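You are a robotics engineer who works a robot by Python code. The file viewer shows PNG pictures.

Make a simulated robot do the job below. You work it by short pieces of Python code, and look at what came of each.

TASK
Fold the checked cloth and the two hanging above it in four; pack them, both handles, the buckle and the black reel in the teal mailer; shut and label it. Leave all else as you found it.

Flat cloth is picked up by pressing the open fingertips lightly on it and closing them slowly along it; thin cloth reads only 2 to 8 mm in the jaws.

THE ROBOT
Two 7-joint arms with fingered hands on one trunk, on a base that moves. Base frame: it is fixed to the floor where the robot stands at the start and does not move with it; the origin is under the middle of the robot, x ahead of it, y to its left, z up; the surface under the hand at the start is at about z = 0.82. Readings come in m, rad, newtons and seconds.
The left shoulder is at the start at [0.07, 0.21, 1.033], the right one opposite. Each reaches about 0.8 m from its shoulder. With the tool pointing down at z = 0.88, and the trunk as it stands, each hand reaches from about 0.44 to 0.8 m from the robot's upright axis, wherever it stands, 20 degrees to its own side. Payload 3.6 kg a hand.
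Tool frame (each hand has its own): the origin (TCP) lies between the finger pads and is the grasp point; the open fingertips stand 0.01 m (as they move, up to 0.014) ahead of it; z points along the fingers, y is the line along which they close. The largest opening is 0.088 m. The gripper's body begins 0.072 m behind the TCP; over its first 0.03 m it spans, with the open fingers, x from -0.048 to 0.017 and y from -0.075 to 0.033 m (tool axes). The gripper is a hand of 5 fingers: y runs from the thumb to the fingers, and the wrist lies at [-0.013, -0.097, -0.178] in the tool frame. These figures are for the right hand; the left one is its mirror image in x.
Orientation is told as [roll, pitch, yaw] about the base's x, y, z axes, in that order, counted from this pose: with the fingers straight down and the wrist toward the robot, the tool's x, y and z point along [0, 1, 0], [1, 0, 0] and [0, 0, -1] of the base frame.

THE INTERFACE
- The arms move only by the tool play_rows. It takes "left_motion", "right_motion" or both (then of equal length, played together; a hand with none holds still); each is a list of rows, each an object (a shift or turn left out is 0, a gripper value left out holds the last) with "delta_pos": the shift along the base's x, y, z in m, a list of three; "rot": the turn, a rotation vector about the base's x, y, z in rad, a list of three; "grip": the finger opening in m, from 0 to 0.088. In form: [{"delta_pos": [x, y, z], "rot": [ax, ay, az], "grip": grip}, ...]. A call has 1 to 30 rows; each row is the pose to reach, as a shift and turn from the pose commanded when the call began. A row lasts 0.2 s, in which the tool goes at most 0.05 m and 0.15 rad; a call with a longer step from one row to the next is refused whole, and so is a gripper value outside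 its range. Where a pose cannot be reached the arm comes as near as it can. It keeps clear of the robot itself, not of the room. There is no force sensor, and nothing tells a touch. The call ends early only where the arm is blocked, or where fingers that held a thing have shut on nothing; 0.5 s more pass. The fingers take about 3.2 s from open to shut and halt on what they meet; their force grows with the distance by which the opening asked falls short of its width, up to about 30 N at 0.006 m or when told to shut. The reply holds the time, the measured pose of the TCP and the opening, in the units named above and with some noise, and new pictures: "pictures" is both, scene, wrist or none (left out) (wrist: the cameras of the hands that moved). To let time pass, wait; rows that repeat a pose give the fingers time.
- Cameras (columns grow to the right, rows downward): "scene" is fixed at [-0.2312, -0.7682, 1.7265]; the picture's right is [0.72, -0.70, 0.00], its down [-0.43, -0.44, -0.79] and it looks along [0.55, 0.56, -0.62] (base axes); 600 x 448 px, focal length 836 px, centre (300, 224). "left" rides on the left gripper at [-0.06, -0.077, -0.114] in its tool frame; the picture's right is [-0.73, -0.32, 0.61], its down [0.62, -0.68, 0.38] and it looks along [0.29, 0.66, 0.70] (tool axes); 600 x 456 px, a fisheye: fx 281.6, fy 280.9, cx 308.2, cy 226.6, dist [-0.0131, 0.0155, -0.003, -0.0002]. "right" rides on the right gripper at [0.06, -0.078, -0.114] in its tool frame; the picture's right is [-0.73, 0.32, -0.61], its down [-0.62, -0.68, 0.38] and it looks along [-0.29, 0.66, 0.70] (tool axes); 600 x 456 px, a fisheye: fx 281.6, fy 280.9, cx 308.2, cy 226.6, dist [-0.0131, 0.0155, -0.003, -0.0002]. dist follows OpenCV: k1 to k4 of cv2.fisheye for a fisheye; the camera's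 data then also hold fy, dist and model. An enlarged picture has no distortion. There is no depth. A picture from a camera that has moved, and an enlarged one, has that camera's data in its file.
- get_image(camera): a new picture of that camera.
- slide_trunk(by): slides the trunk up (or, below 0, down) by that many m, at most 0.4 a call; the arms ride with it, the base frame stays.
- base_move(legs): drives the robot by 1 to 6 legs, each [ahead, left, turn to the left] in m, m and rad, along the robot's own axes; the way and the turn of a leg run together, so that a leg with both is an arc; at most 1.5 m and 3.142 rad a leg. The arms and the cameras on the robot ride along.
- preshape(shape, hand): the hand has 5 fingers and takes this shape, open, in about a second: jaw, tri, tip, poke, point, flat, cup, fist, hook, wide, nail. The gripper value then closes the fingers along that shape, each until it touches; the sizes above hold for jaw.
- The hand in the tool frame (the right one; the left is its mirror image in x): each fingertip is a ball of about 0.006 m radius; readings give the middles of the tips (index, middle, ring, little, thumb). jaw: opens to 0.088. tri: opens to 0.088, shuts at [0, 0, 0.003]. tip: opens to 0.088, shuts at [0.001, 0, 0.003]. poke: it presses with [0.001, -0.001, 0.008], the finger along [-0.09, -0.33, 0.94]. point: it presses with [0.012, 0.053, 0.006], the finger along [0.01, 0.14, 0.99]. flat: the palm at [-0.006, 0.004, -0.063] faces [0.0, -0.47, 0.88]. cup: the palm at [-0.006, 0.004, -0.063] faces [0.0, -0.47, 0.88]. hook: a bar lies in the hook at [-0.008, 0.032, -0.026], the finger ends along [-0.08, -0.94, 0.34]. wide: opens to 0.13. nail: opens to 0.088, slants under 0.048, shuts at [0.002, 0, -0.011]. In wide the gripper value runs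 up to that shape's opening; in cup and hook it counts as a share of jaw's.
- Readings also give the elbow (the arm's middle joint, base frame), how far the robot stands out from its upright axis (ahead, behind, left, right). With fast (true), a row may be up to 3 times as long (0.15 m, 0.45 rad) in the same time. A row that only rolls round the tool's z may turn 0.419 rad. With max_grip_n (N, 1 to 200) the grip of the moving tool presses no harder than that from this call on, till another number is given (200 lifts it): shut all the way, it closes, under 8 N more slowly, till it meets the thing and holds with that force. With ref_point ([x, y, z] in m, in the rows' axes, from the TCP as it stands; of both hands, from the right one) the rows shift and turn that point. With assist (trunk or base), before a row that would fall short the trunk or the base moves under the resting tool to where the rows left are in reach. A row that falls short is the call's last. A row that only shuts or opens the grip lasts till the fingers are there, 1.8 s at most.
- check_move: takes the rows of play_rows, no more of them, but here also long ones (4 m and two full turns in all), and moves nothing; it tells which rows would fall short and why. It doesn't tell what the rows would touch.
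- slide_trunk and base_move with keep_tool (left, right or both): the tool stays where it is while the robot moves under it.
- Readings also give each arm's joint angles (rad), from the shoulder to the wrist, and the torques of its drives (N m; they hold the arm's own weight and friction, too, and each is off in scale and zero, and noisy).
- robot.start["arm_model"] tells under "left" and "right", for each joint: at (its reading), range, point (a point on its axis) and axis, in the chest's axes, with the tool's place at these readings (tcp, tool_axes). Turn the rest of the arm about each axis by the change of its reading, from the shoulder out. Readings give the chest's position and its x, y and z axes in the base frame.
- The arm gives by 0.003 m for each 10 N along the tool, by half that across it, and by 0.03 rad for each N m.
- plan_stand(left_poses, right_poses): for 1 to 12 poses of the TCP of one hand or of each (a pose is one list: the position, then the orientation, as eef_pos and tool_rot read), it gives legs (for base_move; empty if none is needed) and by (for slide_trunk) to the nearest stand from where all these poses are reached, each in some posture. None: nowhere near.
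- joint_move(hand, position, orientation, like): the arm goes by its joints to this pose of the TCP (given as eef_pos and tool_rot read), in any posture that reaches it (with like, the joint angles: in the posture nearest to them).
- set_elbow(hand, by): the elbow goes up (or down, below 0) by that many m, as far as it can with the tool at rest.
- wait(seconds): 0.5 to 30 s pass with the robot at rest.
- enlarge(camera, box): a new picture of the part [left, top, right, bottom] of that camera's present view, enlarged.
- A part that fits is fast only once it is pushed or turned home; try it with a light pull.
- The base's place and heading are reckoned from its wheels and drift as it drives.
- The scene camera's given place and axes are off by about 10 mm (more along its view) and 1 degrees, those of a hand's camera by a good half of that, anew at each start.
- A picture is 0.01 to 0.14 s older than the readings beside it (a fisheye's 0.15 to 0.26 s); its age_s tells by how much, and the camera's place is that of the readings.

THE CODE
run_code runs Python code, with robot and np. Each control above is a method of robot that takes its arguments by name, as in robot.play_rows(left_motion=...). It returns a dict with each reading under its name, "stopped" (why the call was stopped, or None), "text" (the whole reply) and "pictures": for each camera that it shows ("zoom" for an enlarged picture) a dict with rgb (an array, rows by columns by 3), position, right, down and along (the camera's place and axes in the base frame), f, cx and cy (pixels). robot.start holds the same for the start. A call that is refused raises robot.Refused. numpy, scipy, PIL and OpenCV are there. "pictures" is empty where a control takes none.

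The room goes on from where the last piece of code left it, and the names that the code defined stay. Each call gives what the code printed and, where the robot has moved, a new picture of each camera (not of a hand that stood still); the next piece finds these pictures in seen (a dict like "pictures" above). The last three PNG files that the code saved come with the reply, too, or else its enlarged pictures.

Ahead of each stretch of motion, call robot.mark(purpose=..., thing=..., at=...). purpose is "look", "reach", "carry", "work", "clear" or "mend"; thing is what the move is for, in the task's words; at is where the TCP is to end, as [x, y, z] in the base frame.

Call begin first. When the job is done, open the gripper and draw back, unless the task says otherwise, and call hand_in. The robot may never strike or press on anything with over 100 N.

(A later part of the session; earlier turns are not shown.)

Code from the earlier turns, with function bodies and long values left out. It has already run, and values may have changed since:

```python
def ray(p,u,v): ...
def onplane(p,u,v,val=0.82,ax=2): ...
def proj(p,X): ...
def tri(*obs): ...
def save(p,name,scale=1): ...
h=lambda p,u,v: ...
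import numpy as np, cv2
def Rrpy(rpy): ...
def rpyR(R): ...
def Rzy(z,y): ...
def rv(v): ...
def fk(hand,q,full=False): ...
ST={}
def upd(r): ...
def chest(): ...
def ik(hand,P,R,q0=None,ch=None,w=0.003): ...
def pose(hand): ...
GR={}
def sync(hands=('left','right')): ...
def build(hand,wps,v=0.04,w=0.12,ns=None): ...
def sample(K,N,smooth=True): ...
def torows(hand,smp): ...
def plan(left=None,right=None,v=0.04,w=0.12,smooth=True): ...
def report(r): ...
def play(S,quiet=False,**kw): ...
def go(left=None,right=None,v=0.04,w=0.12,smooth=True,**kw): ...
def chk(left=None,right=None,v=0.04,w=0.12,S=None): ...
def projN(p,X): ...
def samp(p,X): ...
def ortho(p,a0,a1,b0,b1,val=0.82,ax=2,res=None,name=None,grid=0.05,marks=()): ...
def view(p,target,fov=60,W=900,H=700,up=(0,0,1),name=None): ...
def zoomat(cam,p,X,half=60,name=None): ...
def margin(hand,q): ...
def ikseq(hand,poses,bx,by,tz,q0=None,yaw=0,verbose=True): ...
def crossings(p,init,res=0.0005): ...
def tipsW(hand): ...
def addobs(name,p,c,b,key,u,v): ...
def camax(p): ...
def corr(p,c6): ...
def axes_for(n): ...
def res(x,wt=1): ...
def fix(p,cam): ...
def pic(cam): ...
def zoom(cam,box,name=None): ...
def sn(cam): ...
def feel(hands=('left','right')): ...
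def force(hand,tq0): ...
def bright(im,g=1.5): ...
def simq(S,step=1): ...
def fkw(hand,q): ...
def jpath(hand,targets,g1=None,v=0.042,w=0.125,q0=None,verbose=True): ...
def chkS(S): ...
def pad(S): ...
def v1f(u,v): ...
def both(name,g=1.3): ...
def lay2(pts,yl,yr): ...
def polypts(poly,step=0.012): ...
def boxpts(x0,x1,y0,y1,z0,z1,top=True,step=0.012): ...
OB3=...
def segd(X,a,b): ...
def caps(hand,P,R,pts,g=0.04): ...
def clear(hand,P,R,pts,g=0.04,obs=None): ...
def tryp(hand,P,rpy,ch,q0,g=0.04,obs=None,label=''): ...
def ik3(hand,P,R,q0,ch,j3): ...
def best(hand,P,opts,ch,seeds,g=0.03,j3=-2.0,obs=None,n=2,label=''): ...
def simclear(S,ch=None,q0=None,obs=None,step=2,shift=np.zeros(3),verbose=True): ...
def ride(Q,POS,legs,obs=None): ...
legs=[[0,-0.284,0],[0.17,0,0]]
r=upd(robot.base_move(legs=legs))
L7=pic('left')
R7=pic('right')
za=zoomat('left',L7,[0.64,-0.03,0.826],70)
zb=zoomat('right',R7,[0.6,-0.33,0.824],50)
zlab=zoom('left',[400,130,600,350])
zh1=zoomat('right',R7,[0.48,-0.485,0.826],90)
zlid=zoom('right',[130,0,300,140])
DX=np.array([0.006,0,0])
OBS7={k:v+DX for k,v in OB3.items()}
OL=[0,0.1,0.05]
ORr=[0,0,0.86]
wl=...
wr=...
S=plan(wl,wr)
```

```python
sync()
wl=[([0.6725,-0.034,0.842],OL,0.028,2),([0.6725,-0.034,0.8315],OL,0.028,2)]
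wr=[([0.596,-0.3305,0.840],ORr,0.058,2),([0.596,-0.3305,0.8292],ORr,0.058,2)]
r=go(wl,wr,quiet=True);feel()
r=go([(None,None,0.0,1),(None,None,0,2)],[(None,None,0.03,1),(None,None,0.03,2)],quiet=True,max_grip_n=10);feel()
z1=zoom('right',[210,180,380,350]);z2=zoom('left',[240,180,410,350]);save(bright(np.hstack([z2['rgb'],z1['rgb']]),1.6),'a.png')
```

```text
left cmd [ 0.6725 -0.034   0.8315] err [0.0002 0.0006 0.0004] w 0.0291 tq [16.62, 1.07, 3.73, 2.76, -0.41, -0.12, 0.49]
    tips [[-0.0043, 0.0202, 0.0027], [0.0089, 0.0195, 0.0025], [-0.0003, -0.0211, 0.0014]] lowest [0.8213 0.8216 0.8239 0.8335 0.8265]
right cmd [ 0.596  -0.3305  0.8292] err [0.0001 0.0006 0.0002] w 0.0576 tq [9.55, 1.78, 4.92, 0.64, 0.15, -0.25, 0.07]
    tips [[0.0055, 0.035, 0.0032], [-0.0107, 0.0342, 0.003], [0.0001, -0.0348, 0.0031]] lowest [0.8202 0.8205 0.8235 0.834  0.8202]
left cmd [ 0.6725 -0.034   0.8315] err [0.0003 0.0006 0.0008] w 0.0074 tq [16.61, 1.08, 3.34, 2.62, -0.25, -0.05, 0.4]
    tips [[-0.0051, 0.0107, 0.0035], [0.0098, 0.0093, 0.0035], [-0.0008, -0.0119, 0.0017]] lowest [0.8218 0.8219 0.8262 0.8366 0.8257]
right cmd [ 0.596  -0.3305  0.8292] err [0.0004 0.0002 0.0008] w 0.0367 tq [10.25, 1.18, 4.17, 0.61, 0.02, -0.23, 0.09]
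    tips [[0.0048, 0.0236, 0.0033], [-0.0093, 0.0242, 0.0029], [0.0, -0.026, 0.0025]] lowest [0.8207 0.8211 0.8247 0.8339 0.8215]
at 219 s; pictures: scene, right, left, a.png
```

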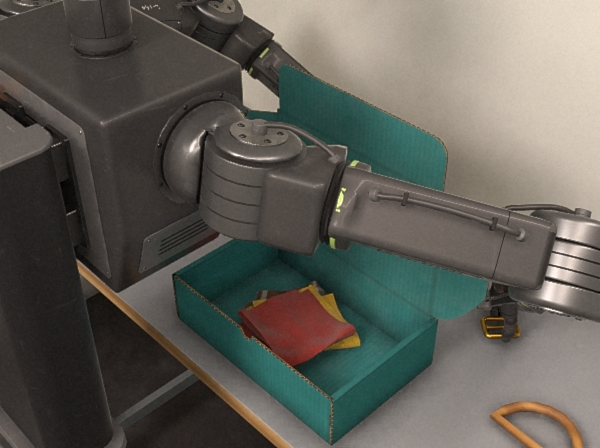

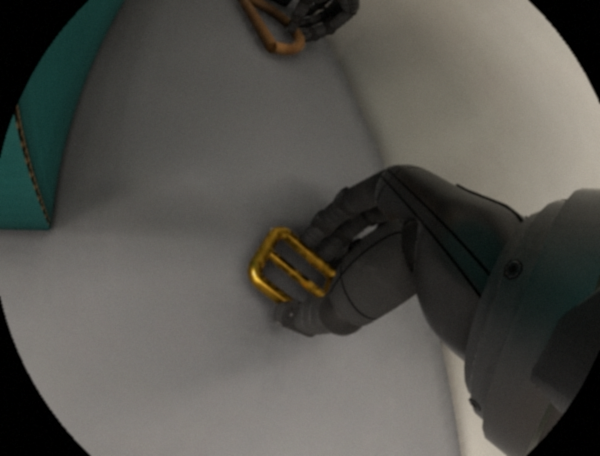

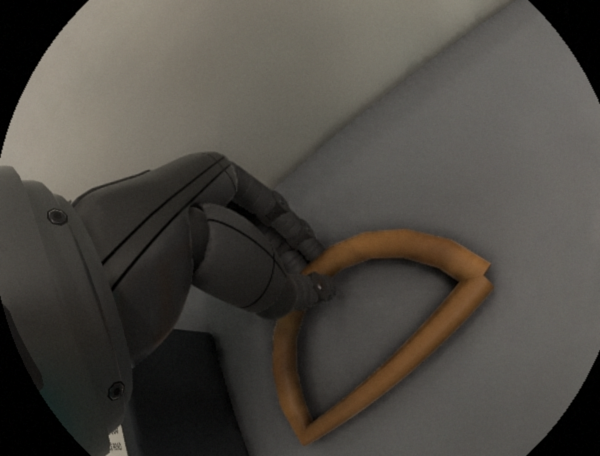

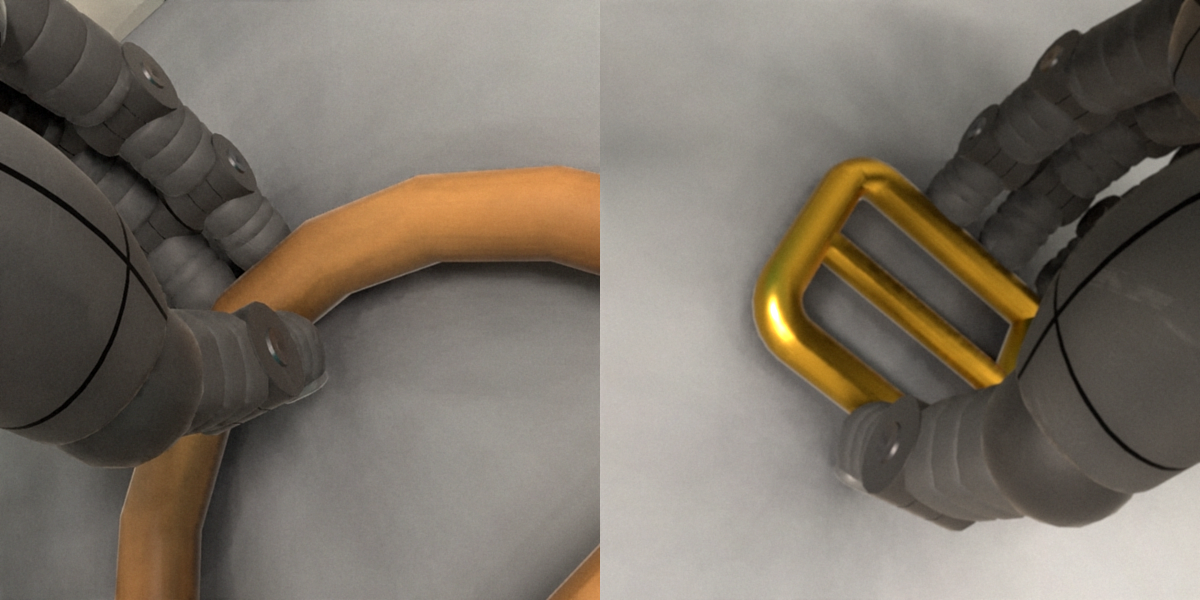

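```python
robot.mark(purpose='carry',thing='the second handle and the buckle',at=[0.40,-0.125,0.865])
wl=[([0.6725,-0.034,0.855],OL,None,3),([0.672,-0.03,0.91],OL,None,3)]
wr=[([0.596,-0.332,0.853],ORr,None,3),([0.592,-0.40,0.885],[0.02,0,0.9],None,3)]
r=go(wl,wr);feel()
z1=zoom('right',[210,180,380,350]);z2=zoom('left',[240,180,510,450]);save(bright(np.hstack([z2['rgb'],z1['rgb']]),1.6),'a.png')
zoom('right',[180,0,380,120],'b.png');
```

```text
t=220.2 stopped=stopped in row 4 (right hand): the held thing left the tool; the commanded pose is now the measured one
 left p=[ 0.6728 -0.0332  0.864 ] rpy=[-0.003  0.101  0.054] w=0.0072 err=[ 0.0008 -0.0032 -0.046 ] q=[ 1.42  0.24 -2.04  1.44  0.84 -1.    1.66]
 right p=[ 0.5964 -0.3384  0.8589] rpy=[ 0.005 -0.002  0.864] w=0.0298 err=[ 0.0044  0.0616 -0.0261] q=[ 1.45  1.11 -2.15  1.65 -1.14  0.31  2.39]
left cmd [ 0.6728 -0.0332  0.864 ] err [0. 0. 0.] w 0.0072 tq [17.06, 2.2, 4.41, 2.92, -0.31, -0.12, 0.46]
    tips [[-0.0051, 0.0107, 0.0035], [0.0098, 0.0093, 0.0035], [-0.0008, -0.0119, 0.0017]] lowest [0.8535 0.8536 0.8574 0.8681 0.8575]
right cmd [ 0.5964 -0.3384  0.8589] err [0. 0. 0.] w 0.0298 tq [11.02, 0.35, 5.13, 0.75, 0.11, -0.41, 0.09]
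    tips [[0.0061, 0.0214, 0.0026], [-0.0091, 0.0208, 0.003], [0.0002, -0.0222, 0.002]] lowest [0.8504 0.8499 0.8534 0.863  0.8509]
at 220 s; pictures: scene, right, left, a.png, b.png
```

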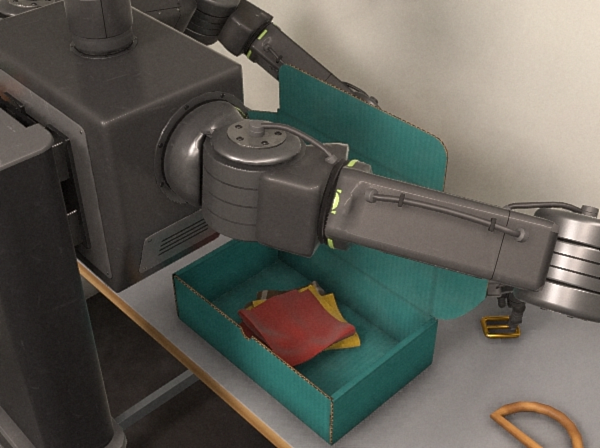

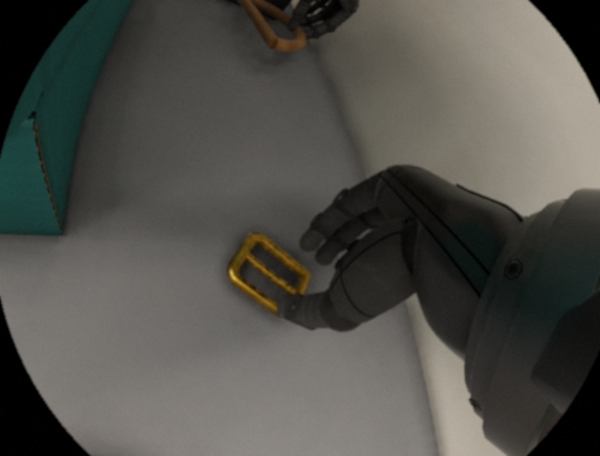

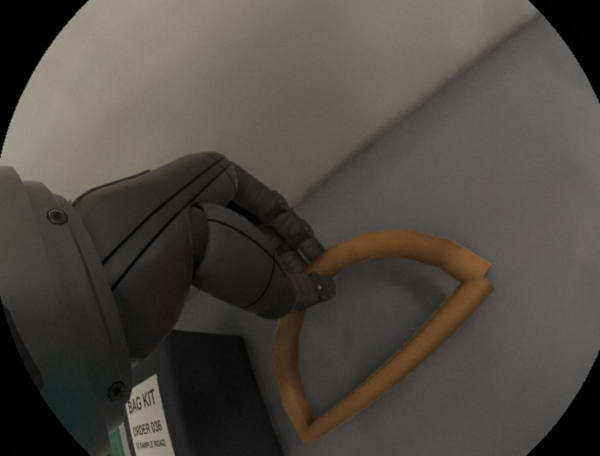

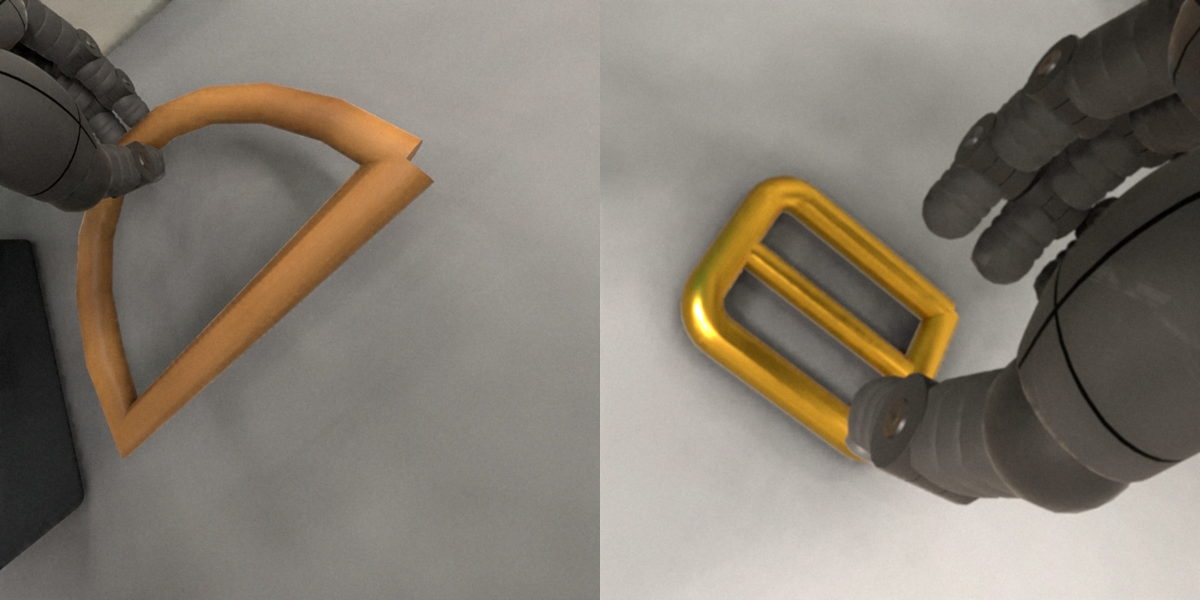

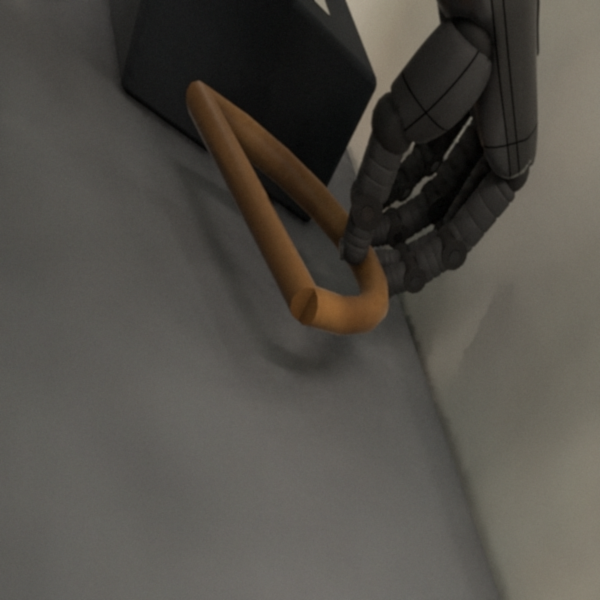

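```python
GR['left']=0.0
pr=zoom('right',[200,200,350,350]);save(bright(ortho(pr,0.55,0.65,-0.38,-0.28,val=0.8235,grid=0.01),1.4),'a.png')
robot.mark(purpose='mend',thing='the buckle',at=[0.596,-0.3305,0.829])
r=upd(robot.preshape(shape='nail',hand='right'));GR['right']=0.088
r=go(right=[([0.596,-0.332,0.853],ORr,0.048,1),(None,None,0.048,1),(None,None,0.048,2)],quiet=True);feel(['right']);print(ST['right_fingertips'])
pr=zoom('right',[200,180,380,360]);save(bright(pr['rgb'],1.6),'b.png')
save(bright(ortho(pr,0.55,0.65,-0.38,-0.28,val=0.8235,grid=0.01,marks=[tuple(t[:2]) for t in tipsW('right')]),1.4),'c.png')
```

```text
t=222.8 stopped=stopped in row 4 (left hand): the held thing left the tool; the commanded pose is now the measured one
 left p=[ 0.6725 -0.0332  0.8641] rpy=[-0.003  0.101  0.056] w=0.0000 err=[-0.0003  0.      0.0001] q=[ 1.42  0.24 -2.04  1.43  0.84 -1.    1.66]
 right p=[ 0.5957 -0.3321  0.8534] rpy=[ 0.005 -0.002  0.864] w=0.0485 err=[-0.0003 -0.0001  0.0004] q=[ 1.45  1.09 -2.17  1.65 -1.16  0.28  2.42]
right cmd [ 0.5957 -0.3321  0.8534] err [0. 0. 0.] w 0.0485 tq [10.63, 0.9, 5.21, 0.68, 0.12, -0.38, 0.09]
    tips [[-0.0001, 0.0304, -0.0095], [-0.0078, -0.0025, -0.0401], [-0.0005, -0.031, -0.0112]] lowest [0.857  0.8875 0.8933 0.899  0.8585]
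[[-0.0001, 0.0304, -0.0095], [-0.0078, -0.0025, -0.0401], [-0.0206, -0.006, -0.046], [-0.0306, -0.0071, -0.0518], [-0.0005, -0.031, -0.0112]]
at 223 s; pictures: scene, right, left, a.png, b.png, c.png
```

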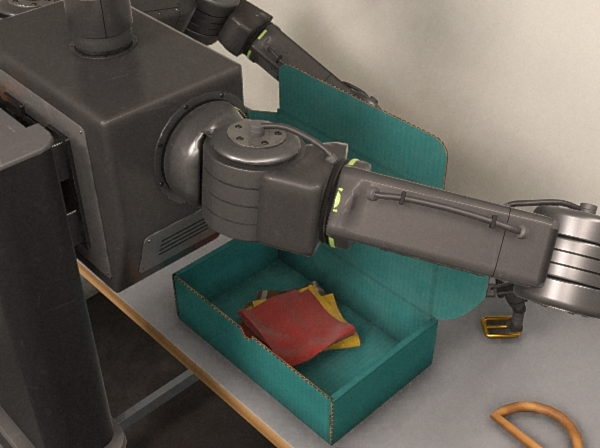

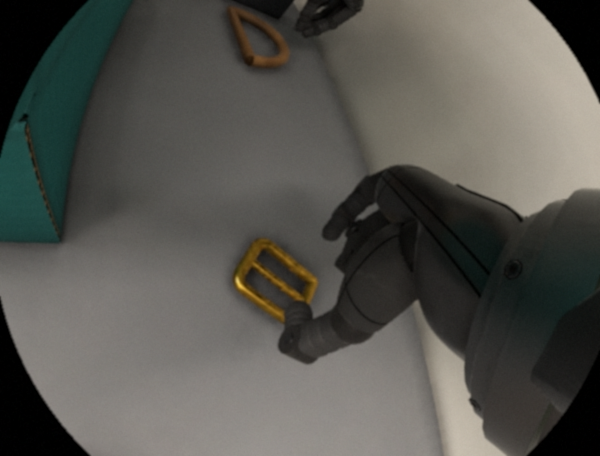

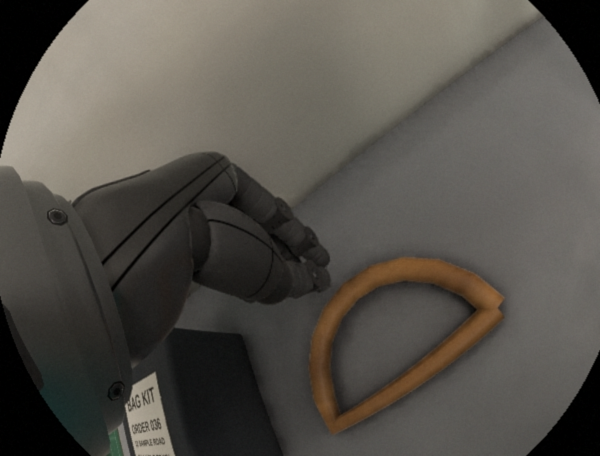

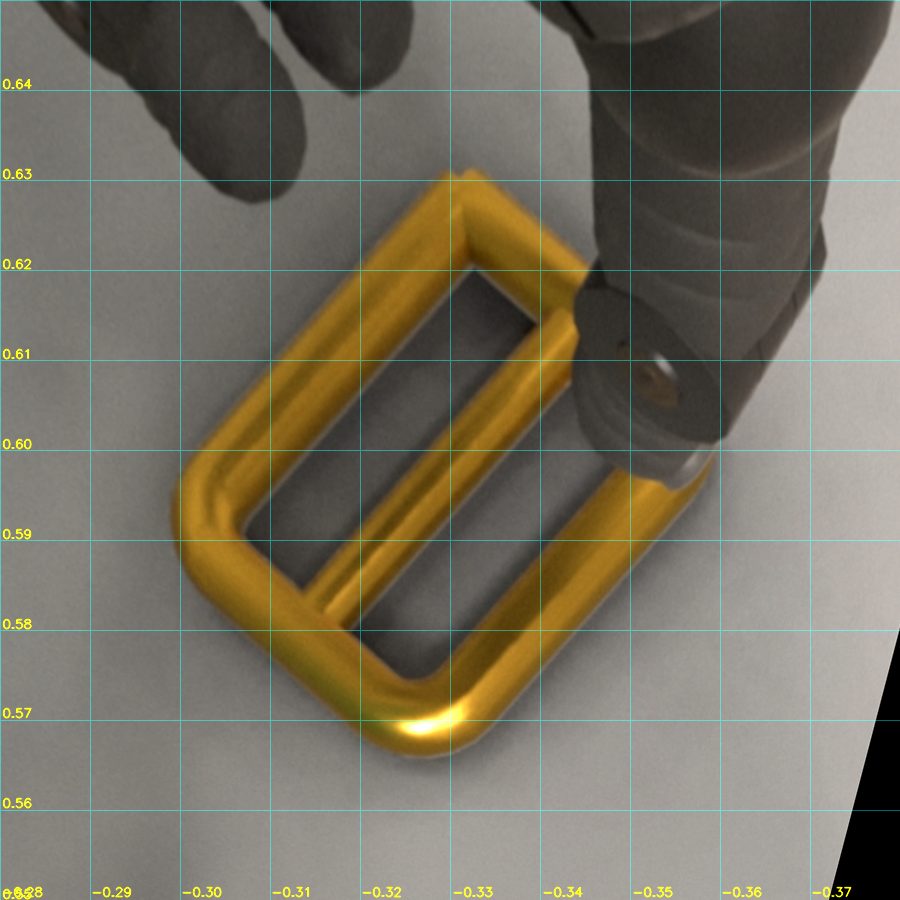

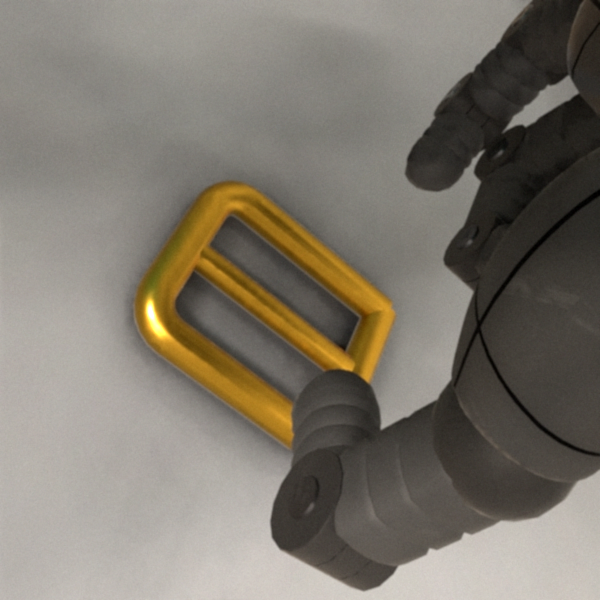

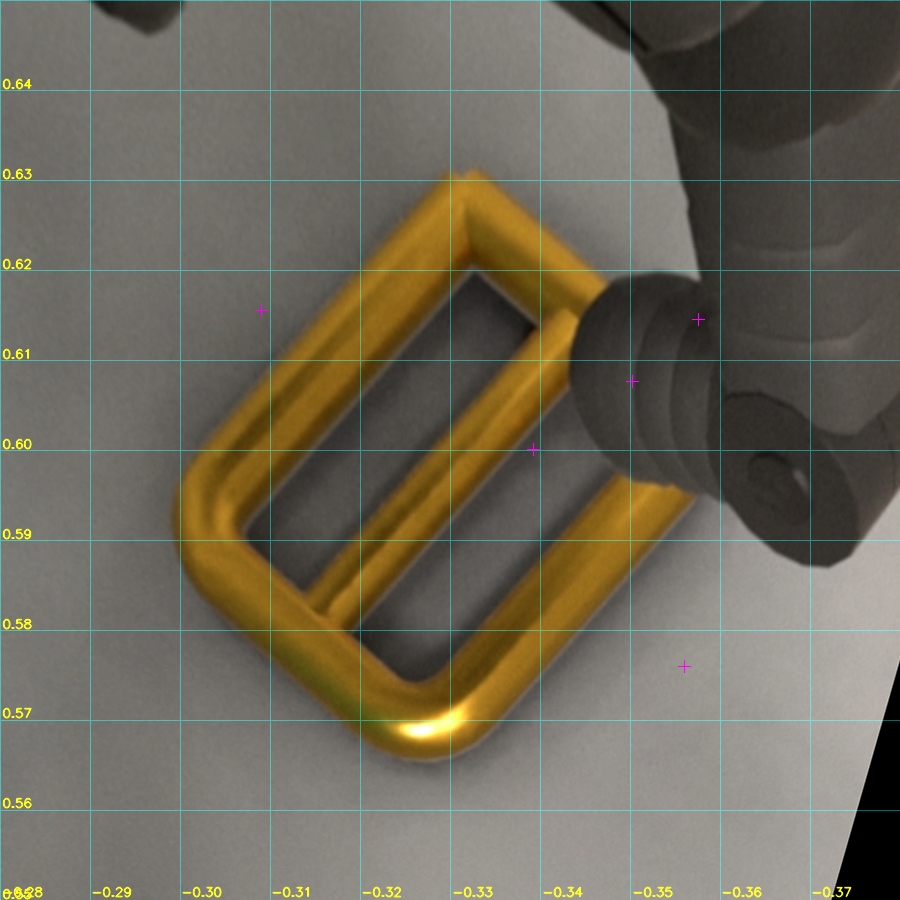

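```python
import inspect
sync();feel()
pl=pic('left');pr=pic('right');ps=pic('scene')
save(np.hstack([pl['rgb'],pr['rgb']]),'a.png',1.4)
save(ps,'b.png',1.5)
print(pl['position'],pr['position'])
z=zoomat('left',pl,[0.64,-0.04,0.825],110)
ortho(z,0.56,0.72,-0.14,0.06,0.826,2,name='c.png',grid=0.02)
```

```text
left cmd [ 0.6725 -0.0332  0.8641] err [0. 0. 0.] w 0.0 tq [17.41, 1.78, 4.03, 2.33, -0.37, -0.04, 0.41]
    tips [[-0.0057, 0.0044, 0.0028], [0.0087, 0.002, 0.0031], [-0.0005, -0.0056, 0.0021]] lowest [0.8549 0.8548 0.8566 0.8688 0.8566]
right cmd [ 0.5957 -0.3321  0.8534] err [0. 0. 0.] w 0.0485 tq [10.63, 0.9, 5.21, 0.68, 0.12, -0.38, 0.09]
    tips [[-0.0001, 0.0304, -0.0095], [-0.0078, -0.0025, -0.0401], [-0.0005, -0.031, -0.0112]] lowest [0.857  0.8875 0.8933 0.899  0.8585]
[ 0.6067 -0.0912  0.9841] [ 0.4963 -0.3579  0.973 ]
at 223 s; pictures: a.png, b.png, c.png
```

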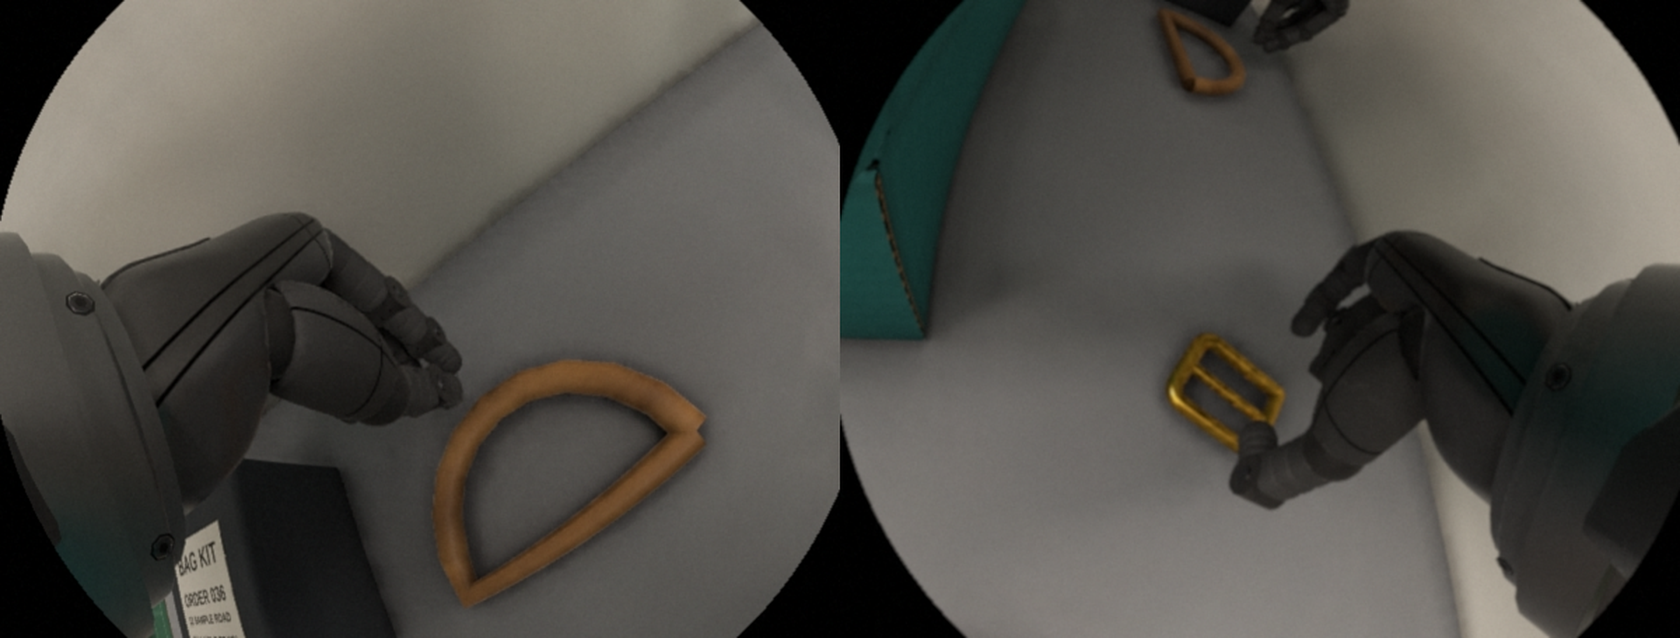

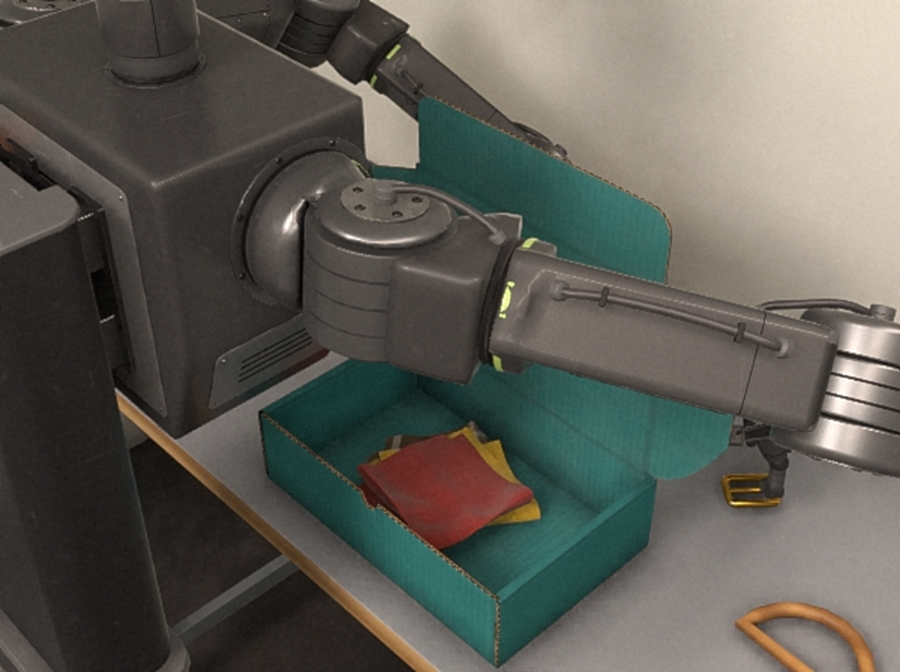

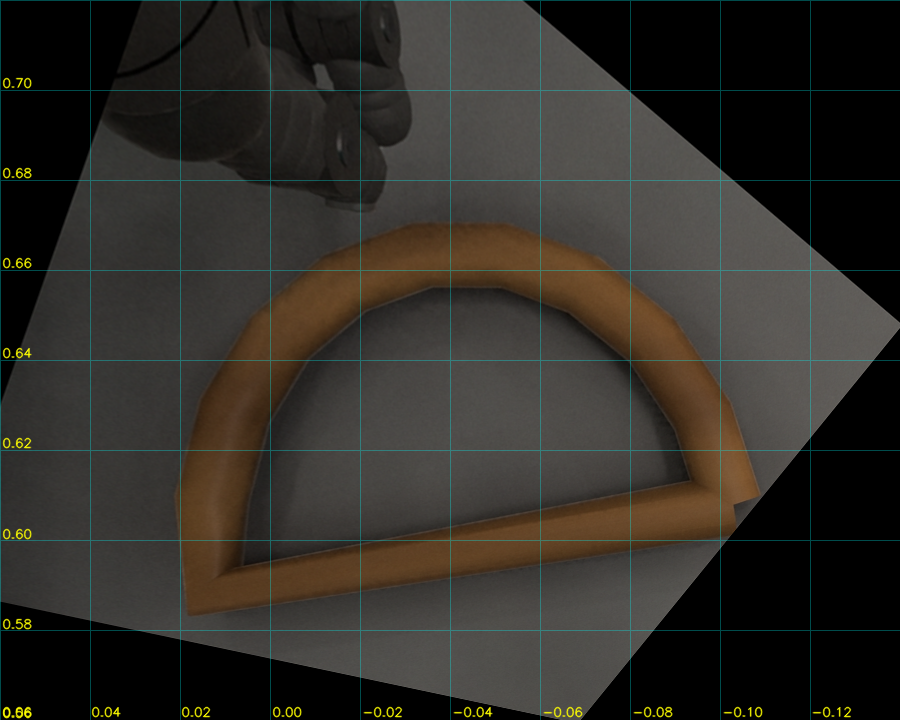

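```python
ql=np.array(ST['left_joint angles']);qr=np.array(ST['right_joint angles']);ch=chest()
for rpy in ([0,0.1,0.05],[0,0.05,0.1],[0,0,0.1],[0,0,0.16],[0,0,0],[0,0,-0.15]):
    tryp('left',[0.663,-0.034,0.816],rpy,ch,ql,0.025)
tryp('left',pose('left')[0],pose('left')[1],ch,ql,0.025,label='now')
tryp('right',[0.598,-0.33,0.815],[0,0,0.86],ch,qr,0.048)
z=zoomat('right',pr,[0.598,-0.33,0.823],60)
ortho(z,0.55,0.65,-0.38,-0.28,0.8235,2,name='c.png',grid=0.01)
z=zoomat('right',pr,[0.62,-0.04,0.823],50)
ortho(z,0.56,0.72,-0.14,0.06,0.826,2,name='b.png',grid=0.02)
z=zoomat('scene',ps,[0.598,-0.33,0.823],40)
ortho(z,0.55,0.65,-0.38,-0.28,0.8235,2,name='a.png',grid=0.01)
```

```text
left [ 0.663 -0.034  0.816] [0.   0.1  0.05] e0.000 m0.47 [ 1.32  0.19 -2.07  1.33  0.76 -0.95  1.7 ] el [0.48 0.19 1.17] {'lid': (0.014, 'fore')}
 left [ 0.663 -0.034  0.816] [0.   0.05 0.1 ] e0.000 m0.41 [ 1.31  0.19 -2.08  1.35  0.68 -1.    1.8 ] el [0.48 0.19 1.16] {'lid': (0.008, 'fore'), 'disp': (0.049, 'palm')}
 left [ 0.663 -0.034  0.816] [0.  0.  0.1] e0.000 m0.39 [ 1.3   0.19 -2.08  1.38  0.6  -1.03  1.86] el [0.48 0.19 1.16] {'lid': (0.003, 'fore'), 'disp': (0.049, 'palm')}
 left [ 0.663 -0.034  0.816] [0.   0.   0.16] e0.000 m0.35 [ 1.29  0.17 -2.08  1.37  0.62 -1.07  1.9 ] el [0.48 0.19 1.16] {'lid': (0.002, 'fore'), 'disp': (0.048, 'palm')}
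 left [ 0.663 -0.034  0.816] [0. 0. 0.] e0.000 m0.45 [ 1.3   0.21 -2.09  1.4   0.58 -0.96  1.79] el [0.48 0.2  1.16] {'lid': (0.004, 'fore')}
 left [ 0.663 -0.034  0.816] [ 0.    0.   -0.15] e0.000 m0.46 [ 1.32  0.25 -2.1   1.41  0.55 -0.85  1.68] el [0.48 0.21 1.17] {'lid': (0.009, 'fore'), 'disp': (0.045, 'wrist')}
now left [ 0.672 -0.033  0.864] [-0.    0.1   0.06] e0.000 m0.41 [ 1.41  0.23 -2.04  1.42  0.84 -1.    1.65] el [0.49 0.21 1.2 ] {'lid': (0.037, 'fore')}
 right [ 0.598 -0.33   0.815] [0.   0.   0.86] e0.000 m0.50 [ 1.28  1.03 -2.06  1.53 -1.08  0.25  2.29] el [ 0.35 -0.51  1.19] {'lid': (0.015, 'cam'), 'box': (0.04, 'cam')}
at 223 s; pictures: c.png, b.png, a.png
```

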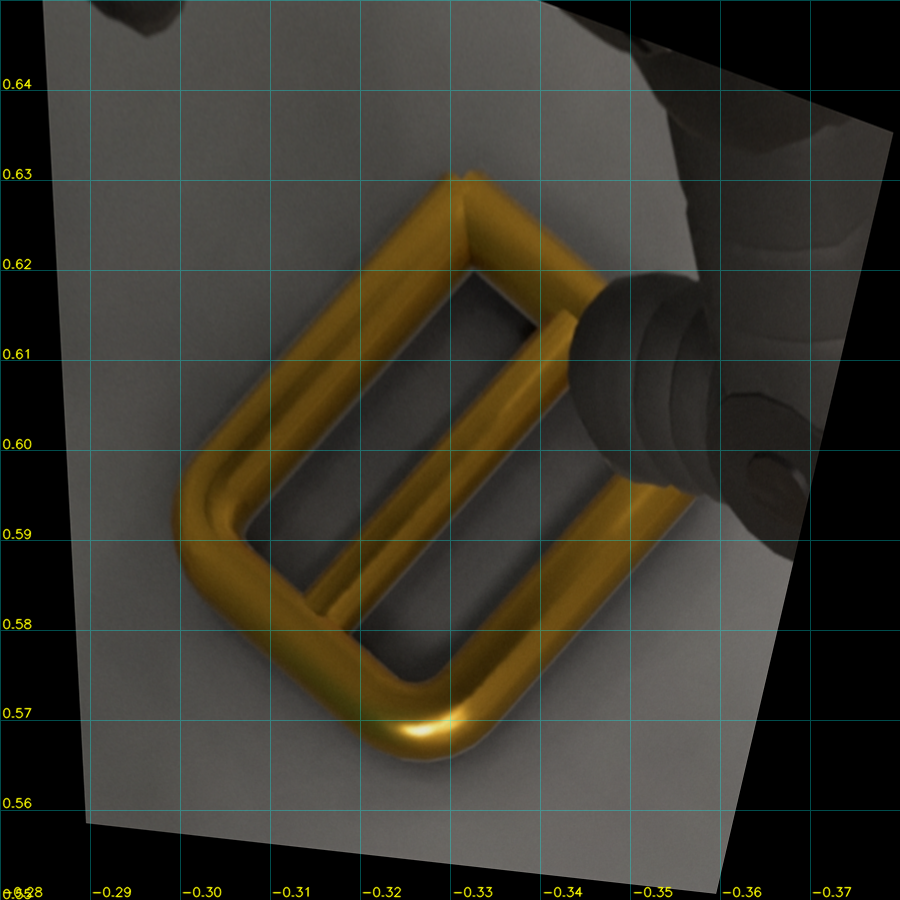

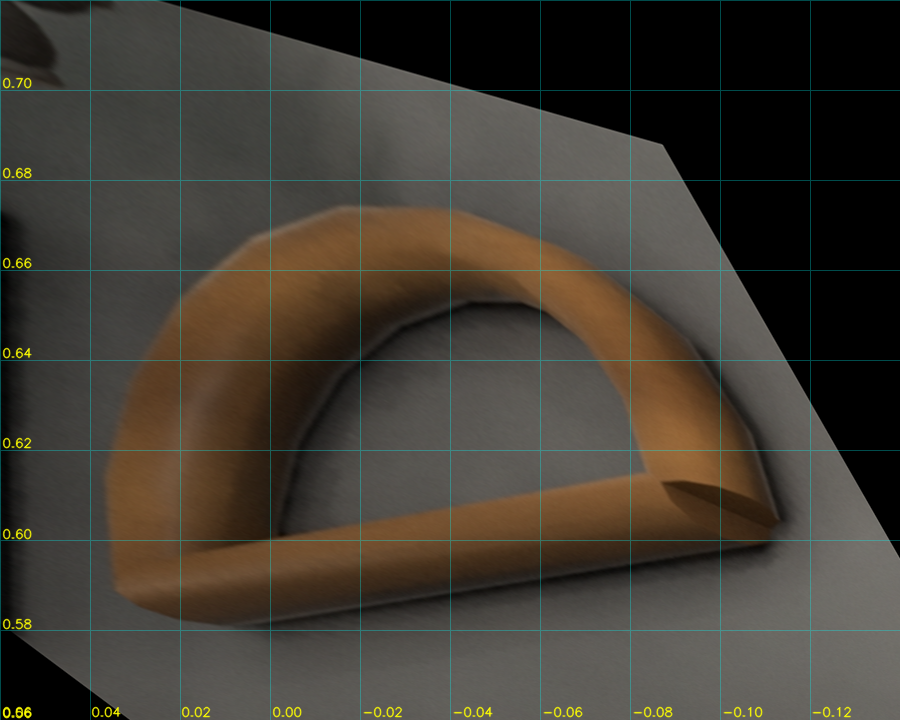

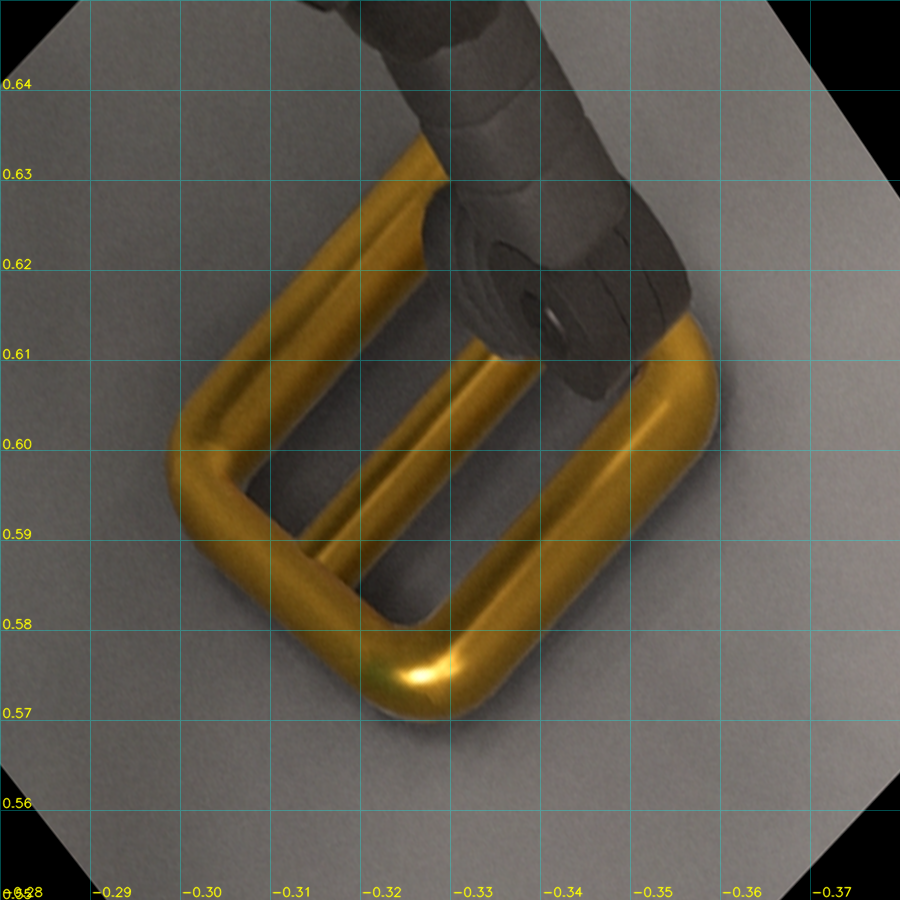

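```python
robot.mark(purpose='mend',thing='handle',at=[0.663,-0.034,0.817])
r=robot.preshape(shape='nail',hand='left');upd(r);GR['left']=ST['left_width'];sync();print(GR,ST['left_width'])
OL=[0,0.05,0.08];ORr=[0,0,0.845]
S=plan(left=[([0.6635,-0.034,0.834],OL,0.026,10)],right=[([0.5972,-0.3297,0.8255],ORr,0.049,10)])
S['left']=[(P,R,0.026) for P,R,g in S['left']]
play(S);feel()
pl=pic('left');pr=pic('right')
z1=zoomat('left',pl,[0.663,-0.034,0.828],60);z2=zoomat('right',pr,[0.598,-0.33,0.828],65)
save(bright(np.hstack([z1['rgb'],z2['rgb']]),1.3),'a.png')
mk=lambda h:[t for t in tipsW(h)[[0,4]]]
ortho(z2,0.55,0.65,-0.38,-0.28,0.8235,2,name='b.png',grid=0.01)
ortho(z1,0.61,0.71,-0.08,0.02,0.8265,2,name='c.png',grid=0.01)
print(tipsW('left')[[0,4]].round(4),tipsW('right')[[0,4]].round(4))
```

```text
{'left': 0.0794, 'right': np.float64(0.048)} 0.0794
t=226.7 stopped=None
 left p=[ 0.6631 -0.0341  0.8336] rpy=[-0.002  0.049  0.082] w=0.0260 err=[-0.0004 -0.0001 -0.0004] q=[ 1.34  0.22 -2.06  1.42  0.69 -1.02  1.78]
 right p=[ 0.5968 -0.3295  0.8256] rpy=[ 0.    -0.002  0.845] w=0.0485 err=[-0.0004  0.0002  0.0001] q=[ 1.36  1.04 -2.14  1.59 -1.13  0.22  2.38]
left cmd [ 0.6635 -0.034   0.834 ] err [-0.0004 -0.0001 -0.0004] w 0.026 tq [17.59, 1.26, 4.12, 2.86, -0.37, -0.05, 0.45]
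    tips [[-0.0023, 0.0189, -0.0111], [0.0076, -0.0031, -0.0393], [-0.0006, -0.0193, -0.0124]] lowest [0.8378 0.867  0.8746 0.8794 0.8409]
right cmd [ 0.5972 -0.3297  0.8255] err [-0.0004  0.0002  0.0001] w 0.0485 tq [11.3, 1.04, 5.01, 0.98, 0.09, -0.36, 0.12]
    tips [[-0.0001, 0.0304, -0.0095], [-0.0078, -0.0025, -0.0401], [-0.0005, -0.031, -0.0112]] lowest [0.8292 0.8597 0.8656 0.8714 0.8307]
[[ 0.6826 -0.0348  0.8438]
 [ 0.6445 -0.0362  0.8469]] [[ 0.617  -0.3068  0.8352]
 [ 0.5766 -0.353   0.8367]]
at 227 s; pictures: scene, right, left, a.png, b.png, c.png
```

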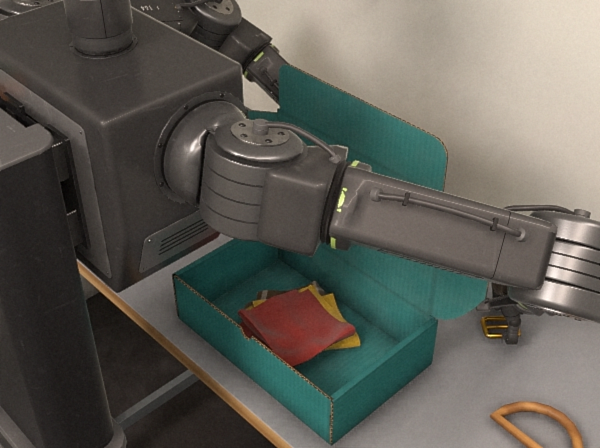

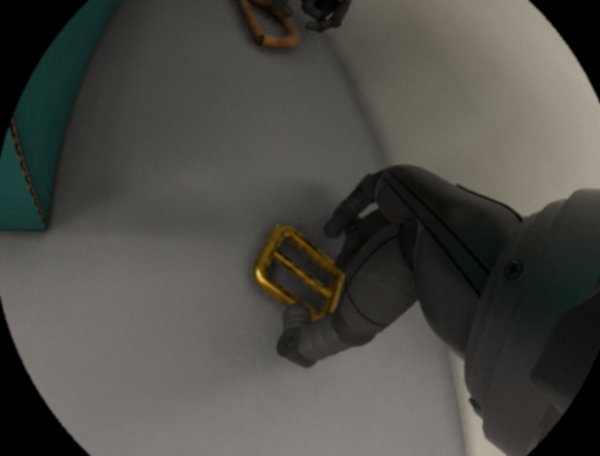

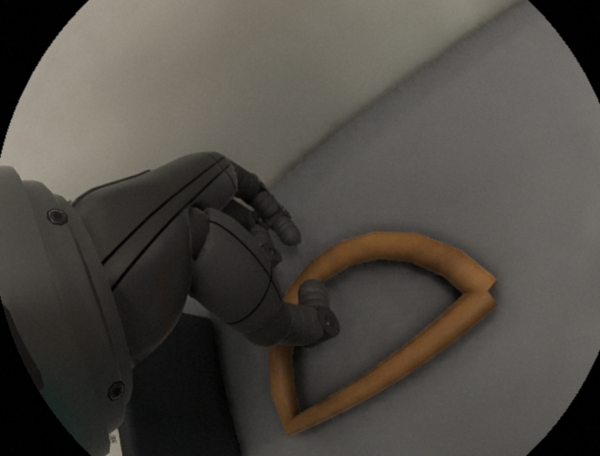

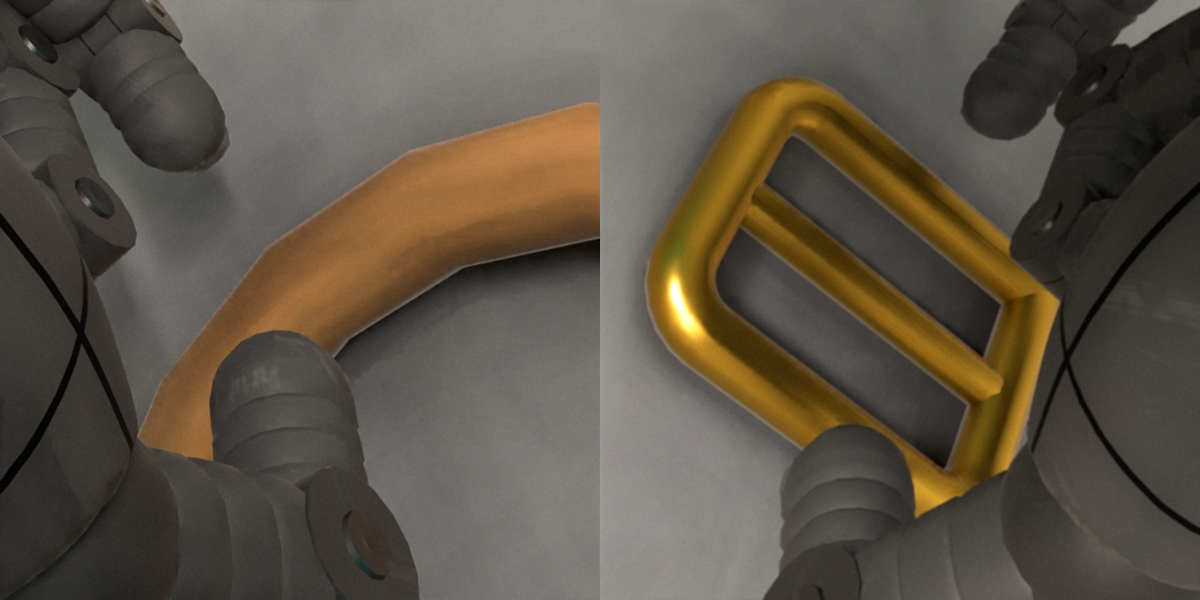

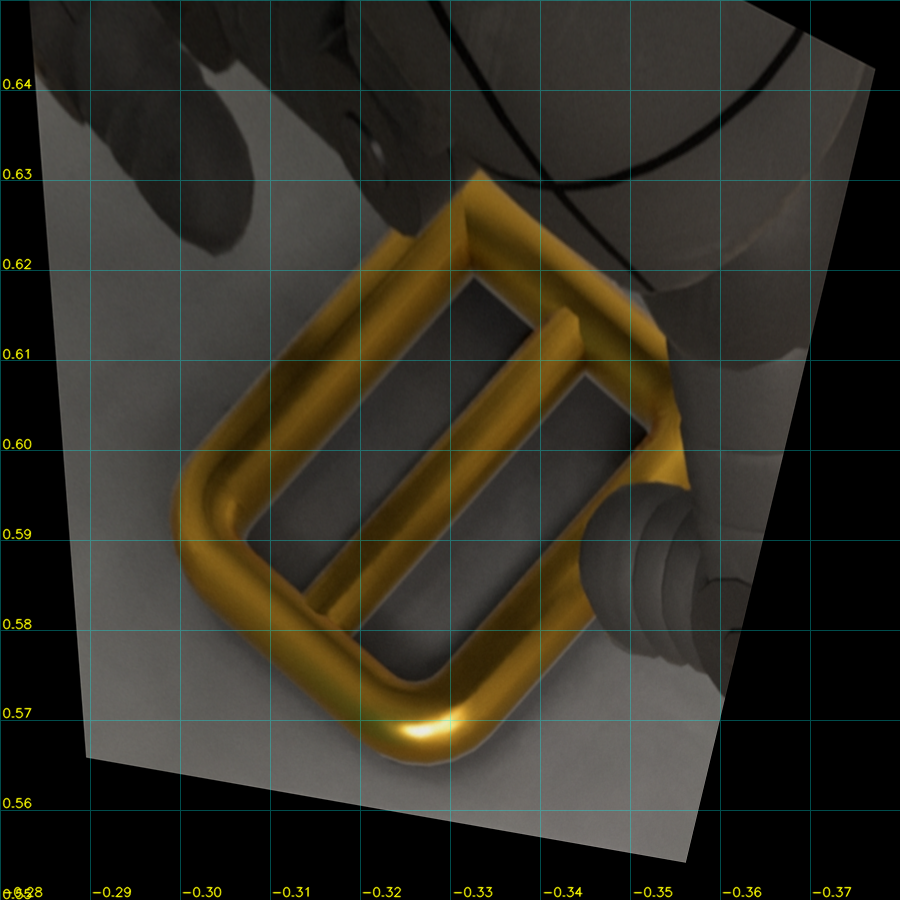

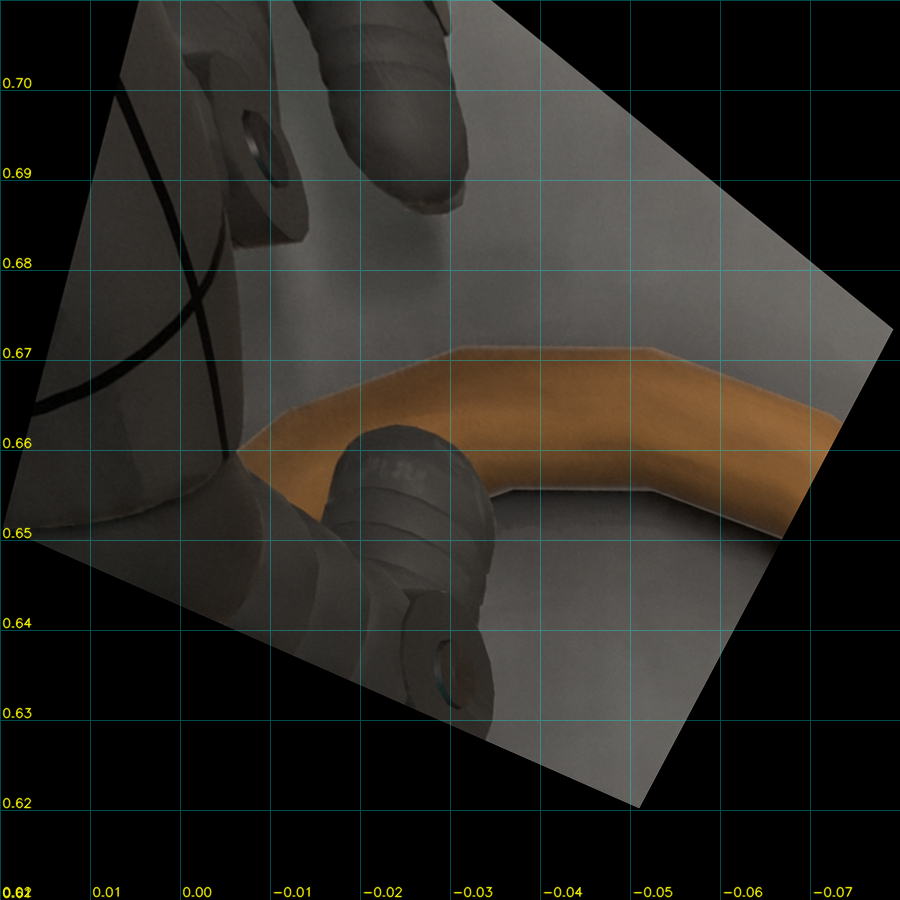

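```python
robot.mark(purpose='reach',thing='buckle',at=[0.5973,-0.3296,0.814])
OL=[0,0.0,0.08]
S=plan(left=[([0.6638,-0.034,0.8135],OL,0.026,4)],right=[([0.5975,-0.3296,0.8143],ORr,0.049,4)])
play(S);feel()
pl=pic('left');pr=pic('right')
z1=zoomat('left',pl,[0.663,-0.034,0.826],60);z2=zoomat('right',pr,[0.598,-0.33,0.824],75)
save(bright(np.hstack([z1['rgb'],z2['rgb']]),1.3),'a.png')
```

```text
t=228.0 stopped=None
 left p=[ 0.6638 -0.0344  0.8148] rpy=[-0.002 -0.002  0.082] w=0.0266 err=[ 0.     -0.0004  0.0013] q=[ 1.26  0.21 -2.03  1.38  0.57 -1.04  1.81]
 right p=[ 0.5976 -0.3294  0.816 ] rpy=[0.    0.    0.846] w=0.0485 err=[0.0001 0.0002 0.0017] q=[ 1.31  1.03 -2.11  1.55 -1.1   0.23  2.34]
left cmd [ 0.6638 -0.034   0.8135] err [ 0.     -0.0004  0.0013] w 0.0266 tq [14.08, 1.12, 3.12, 3.9, -0.11, 0.13, 0.43]
    tips [[-0.0013, 0.0184, -0.0113], [0.0076, -0.0031, -0.0393], [-0.0006, -0.0193, -0.0124]] lowest [0.8201 0.8481 0.8555 0.8603 0.8212]
right cmd [ 0.5975 -0.3296  0.8143] err [0.0001 0.0002 0.0017] w 0.0485 tq [9.96, 0.92, 3.97, 0.7, -0.03, -0.21, 0.08]
    tips [[-0.0001, 0.0304, -0.0095], [-0.0078, -0.0025, -0.0401], [-0.0005, -0.031, -0.0112]] lowest [0.8195 0.8501 0.856  0.8618 0.8212]
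at 228 s; pictures: scene, right, left, a.png
```

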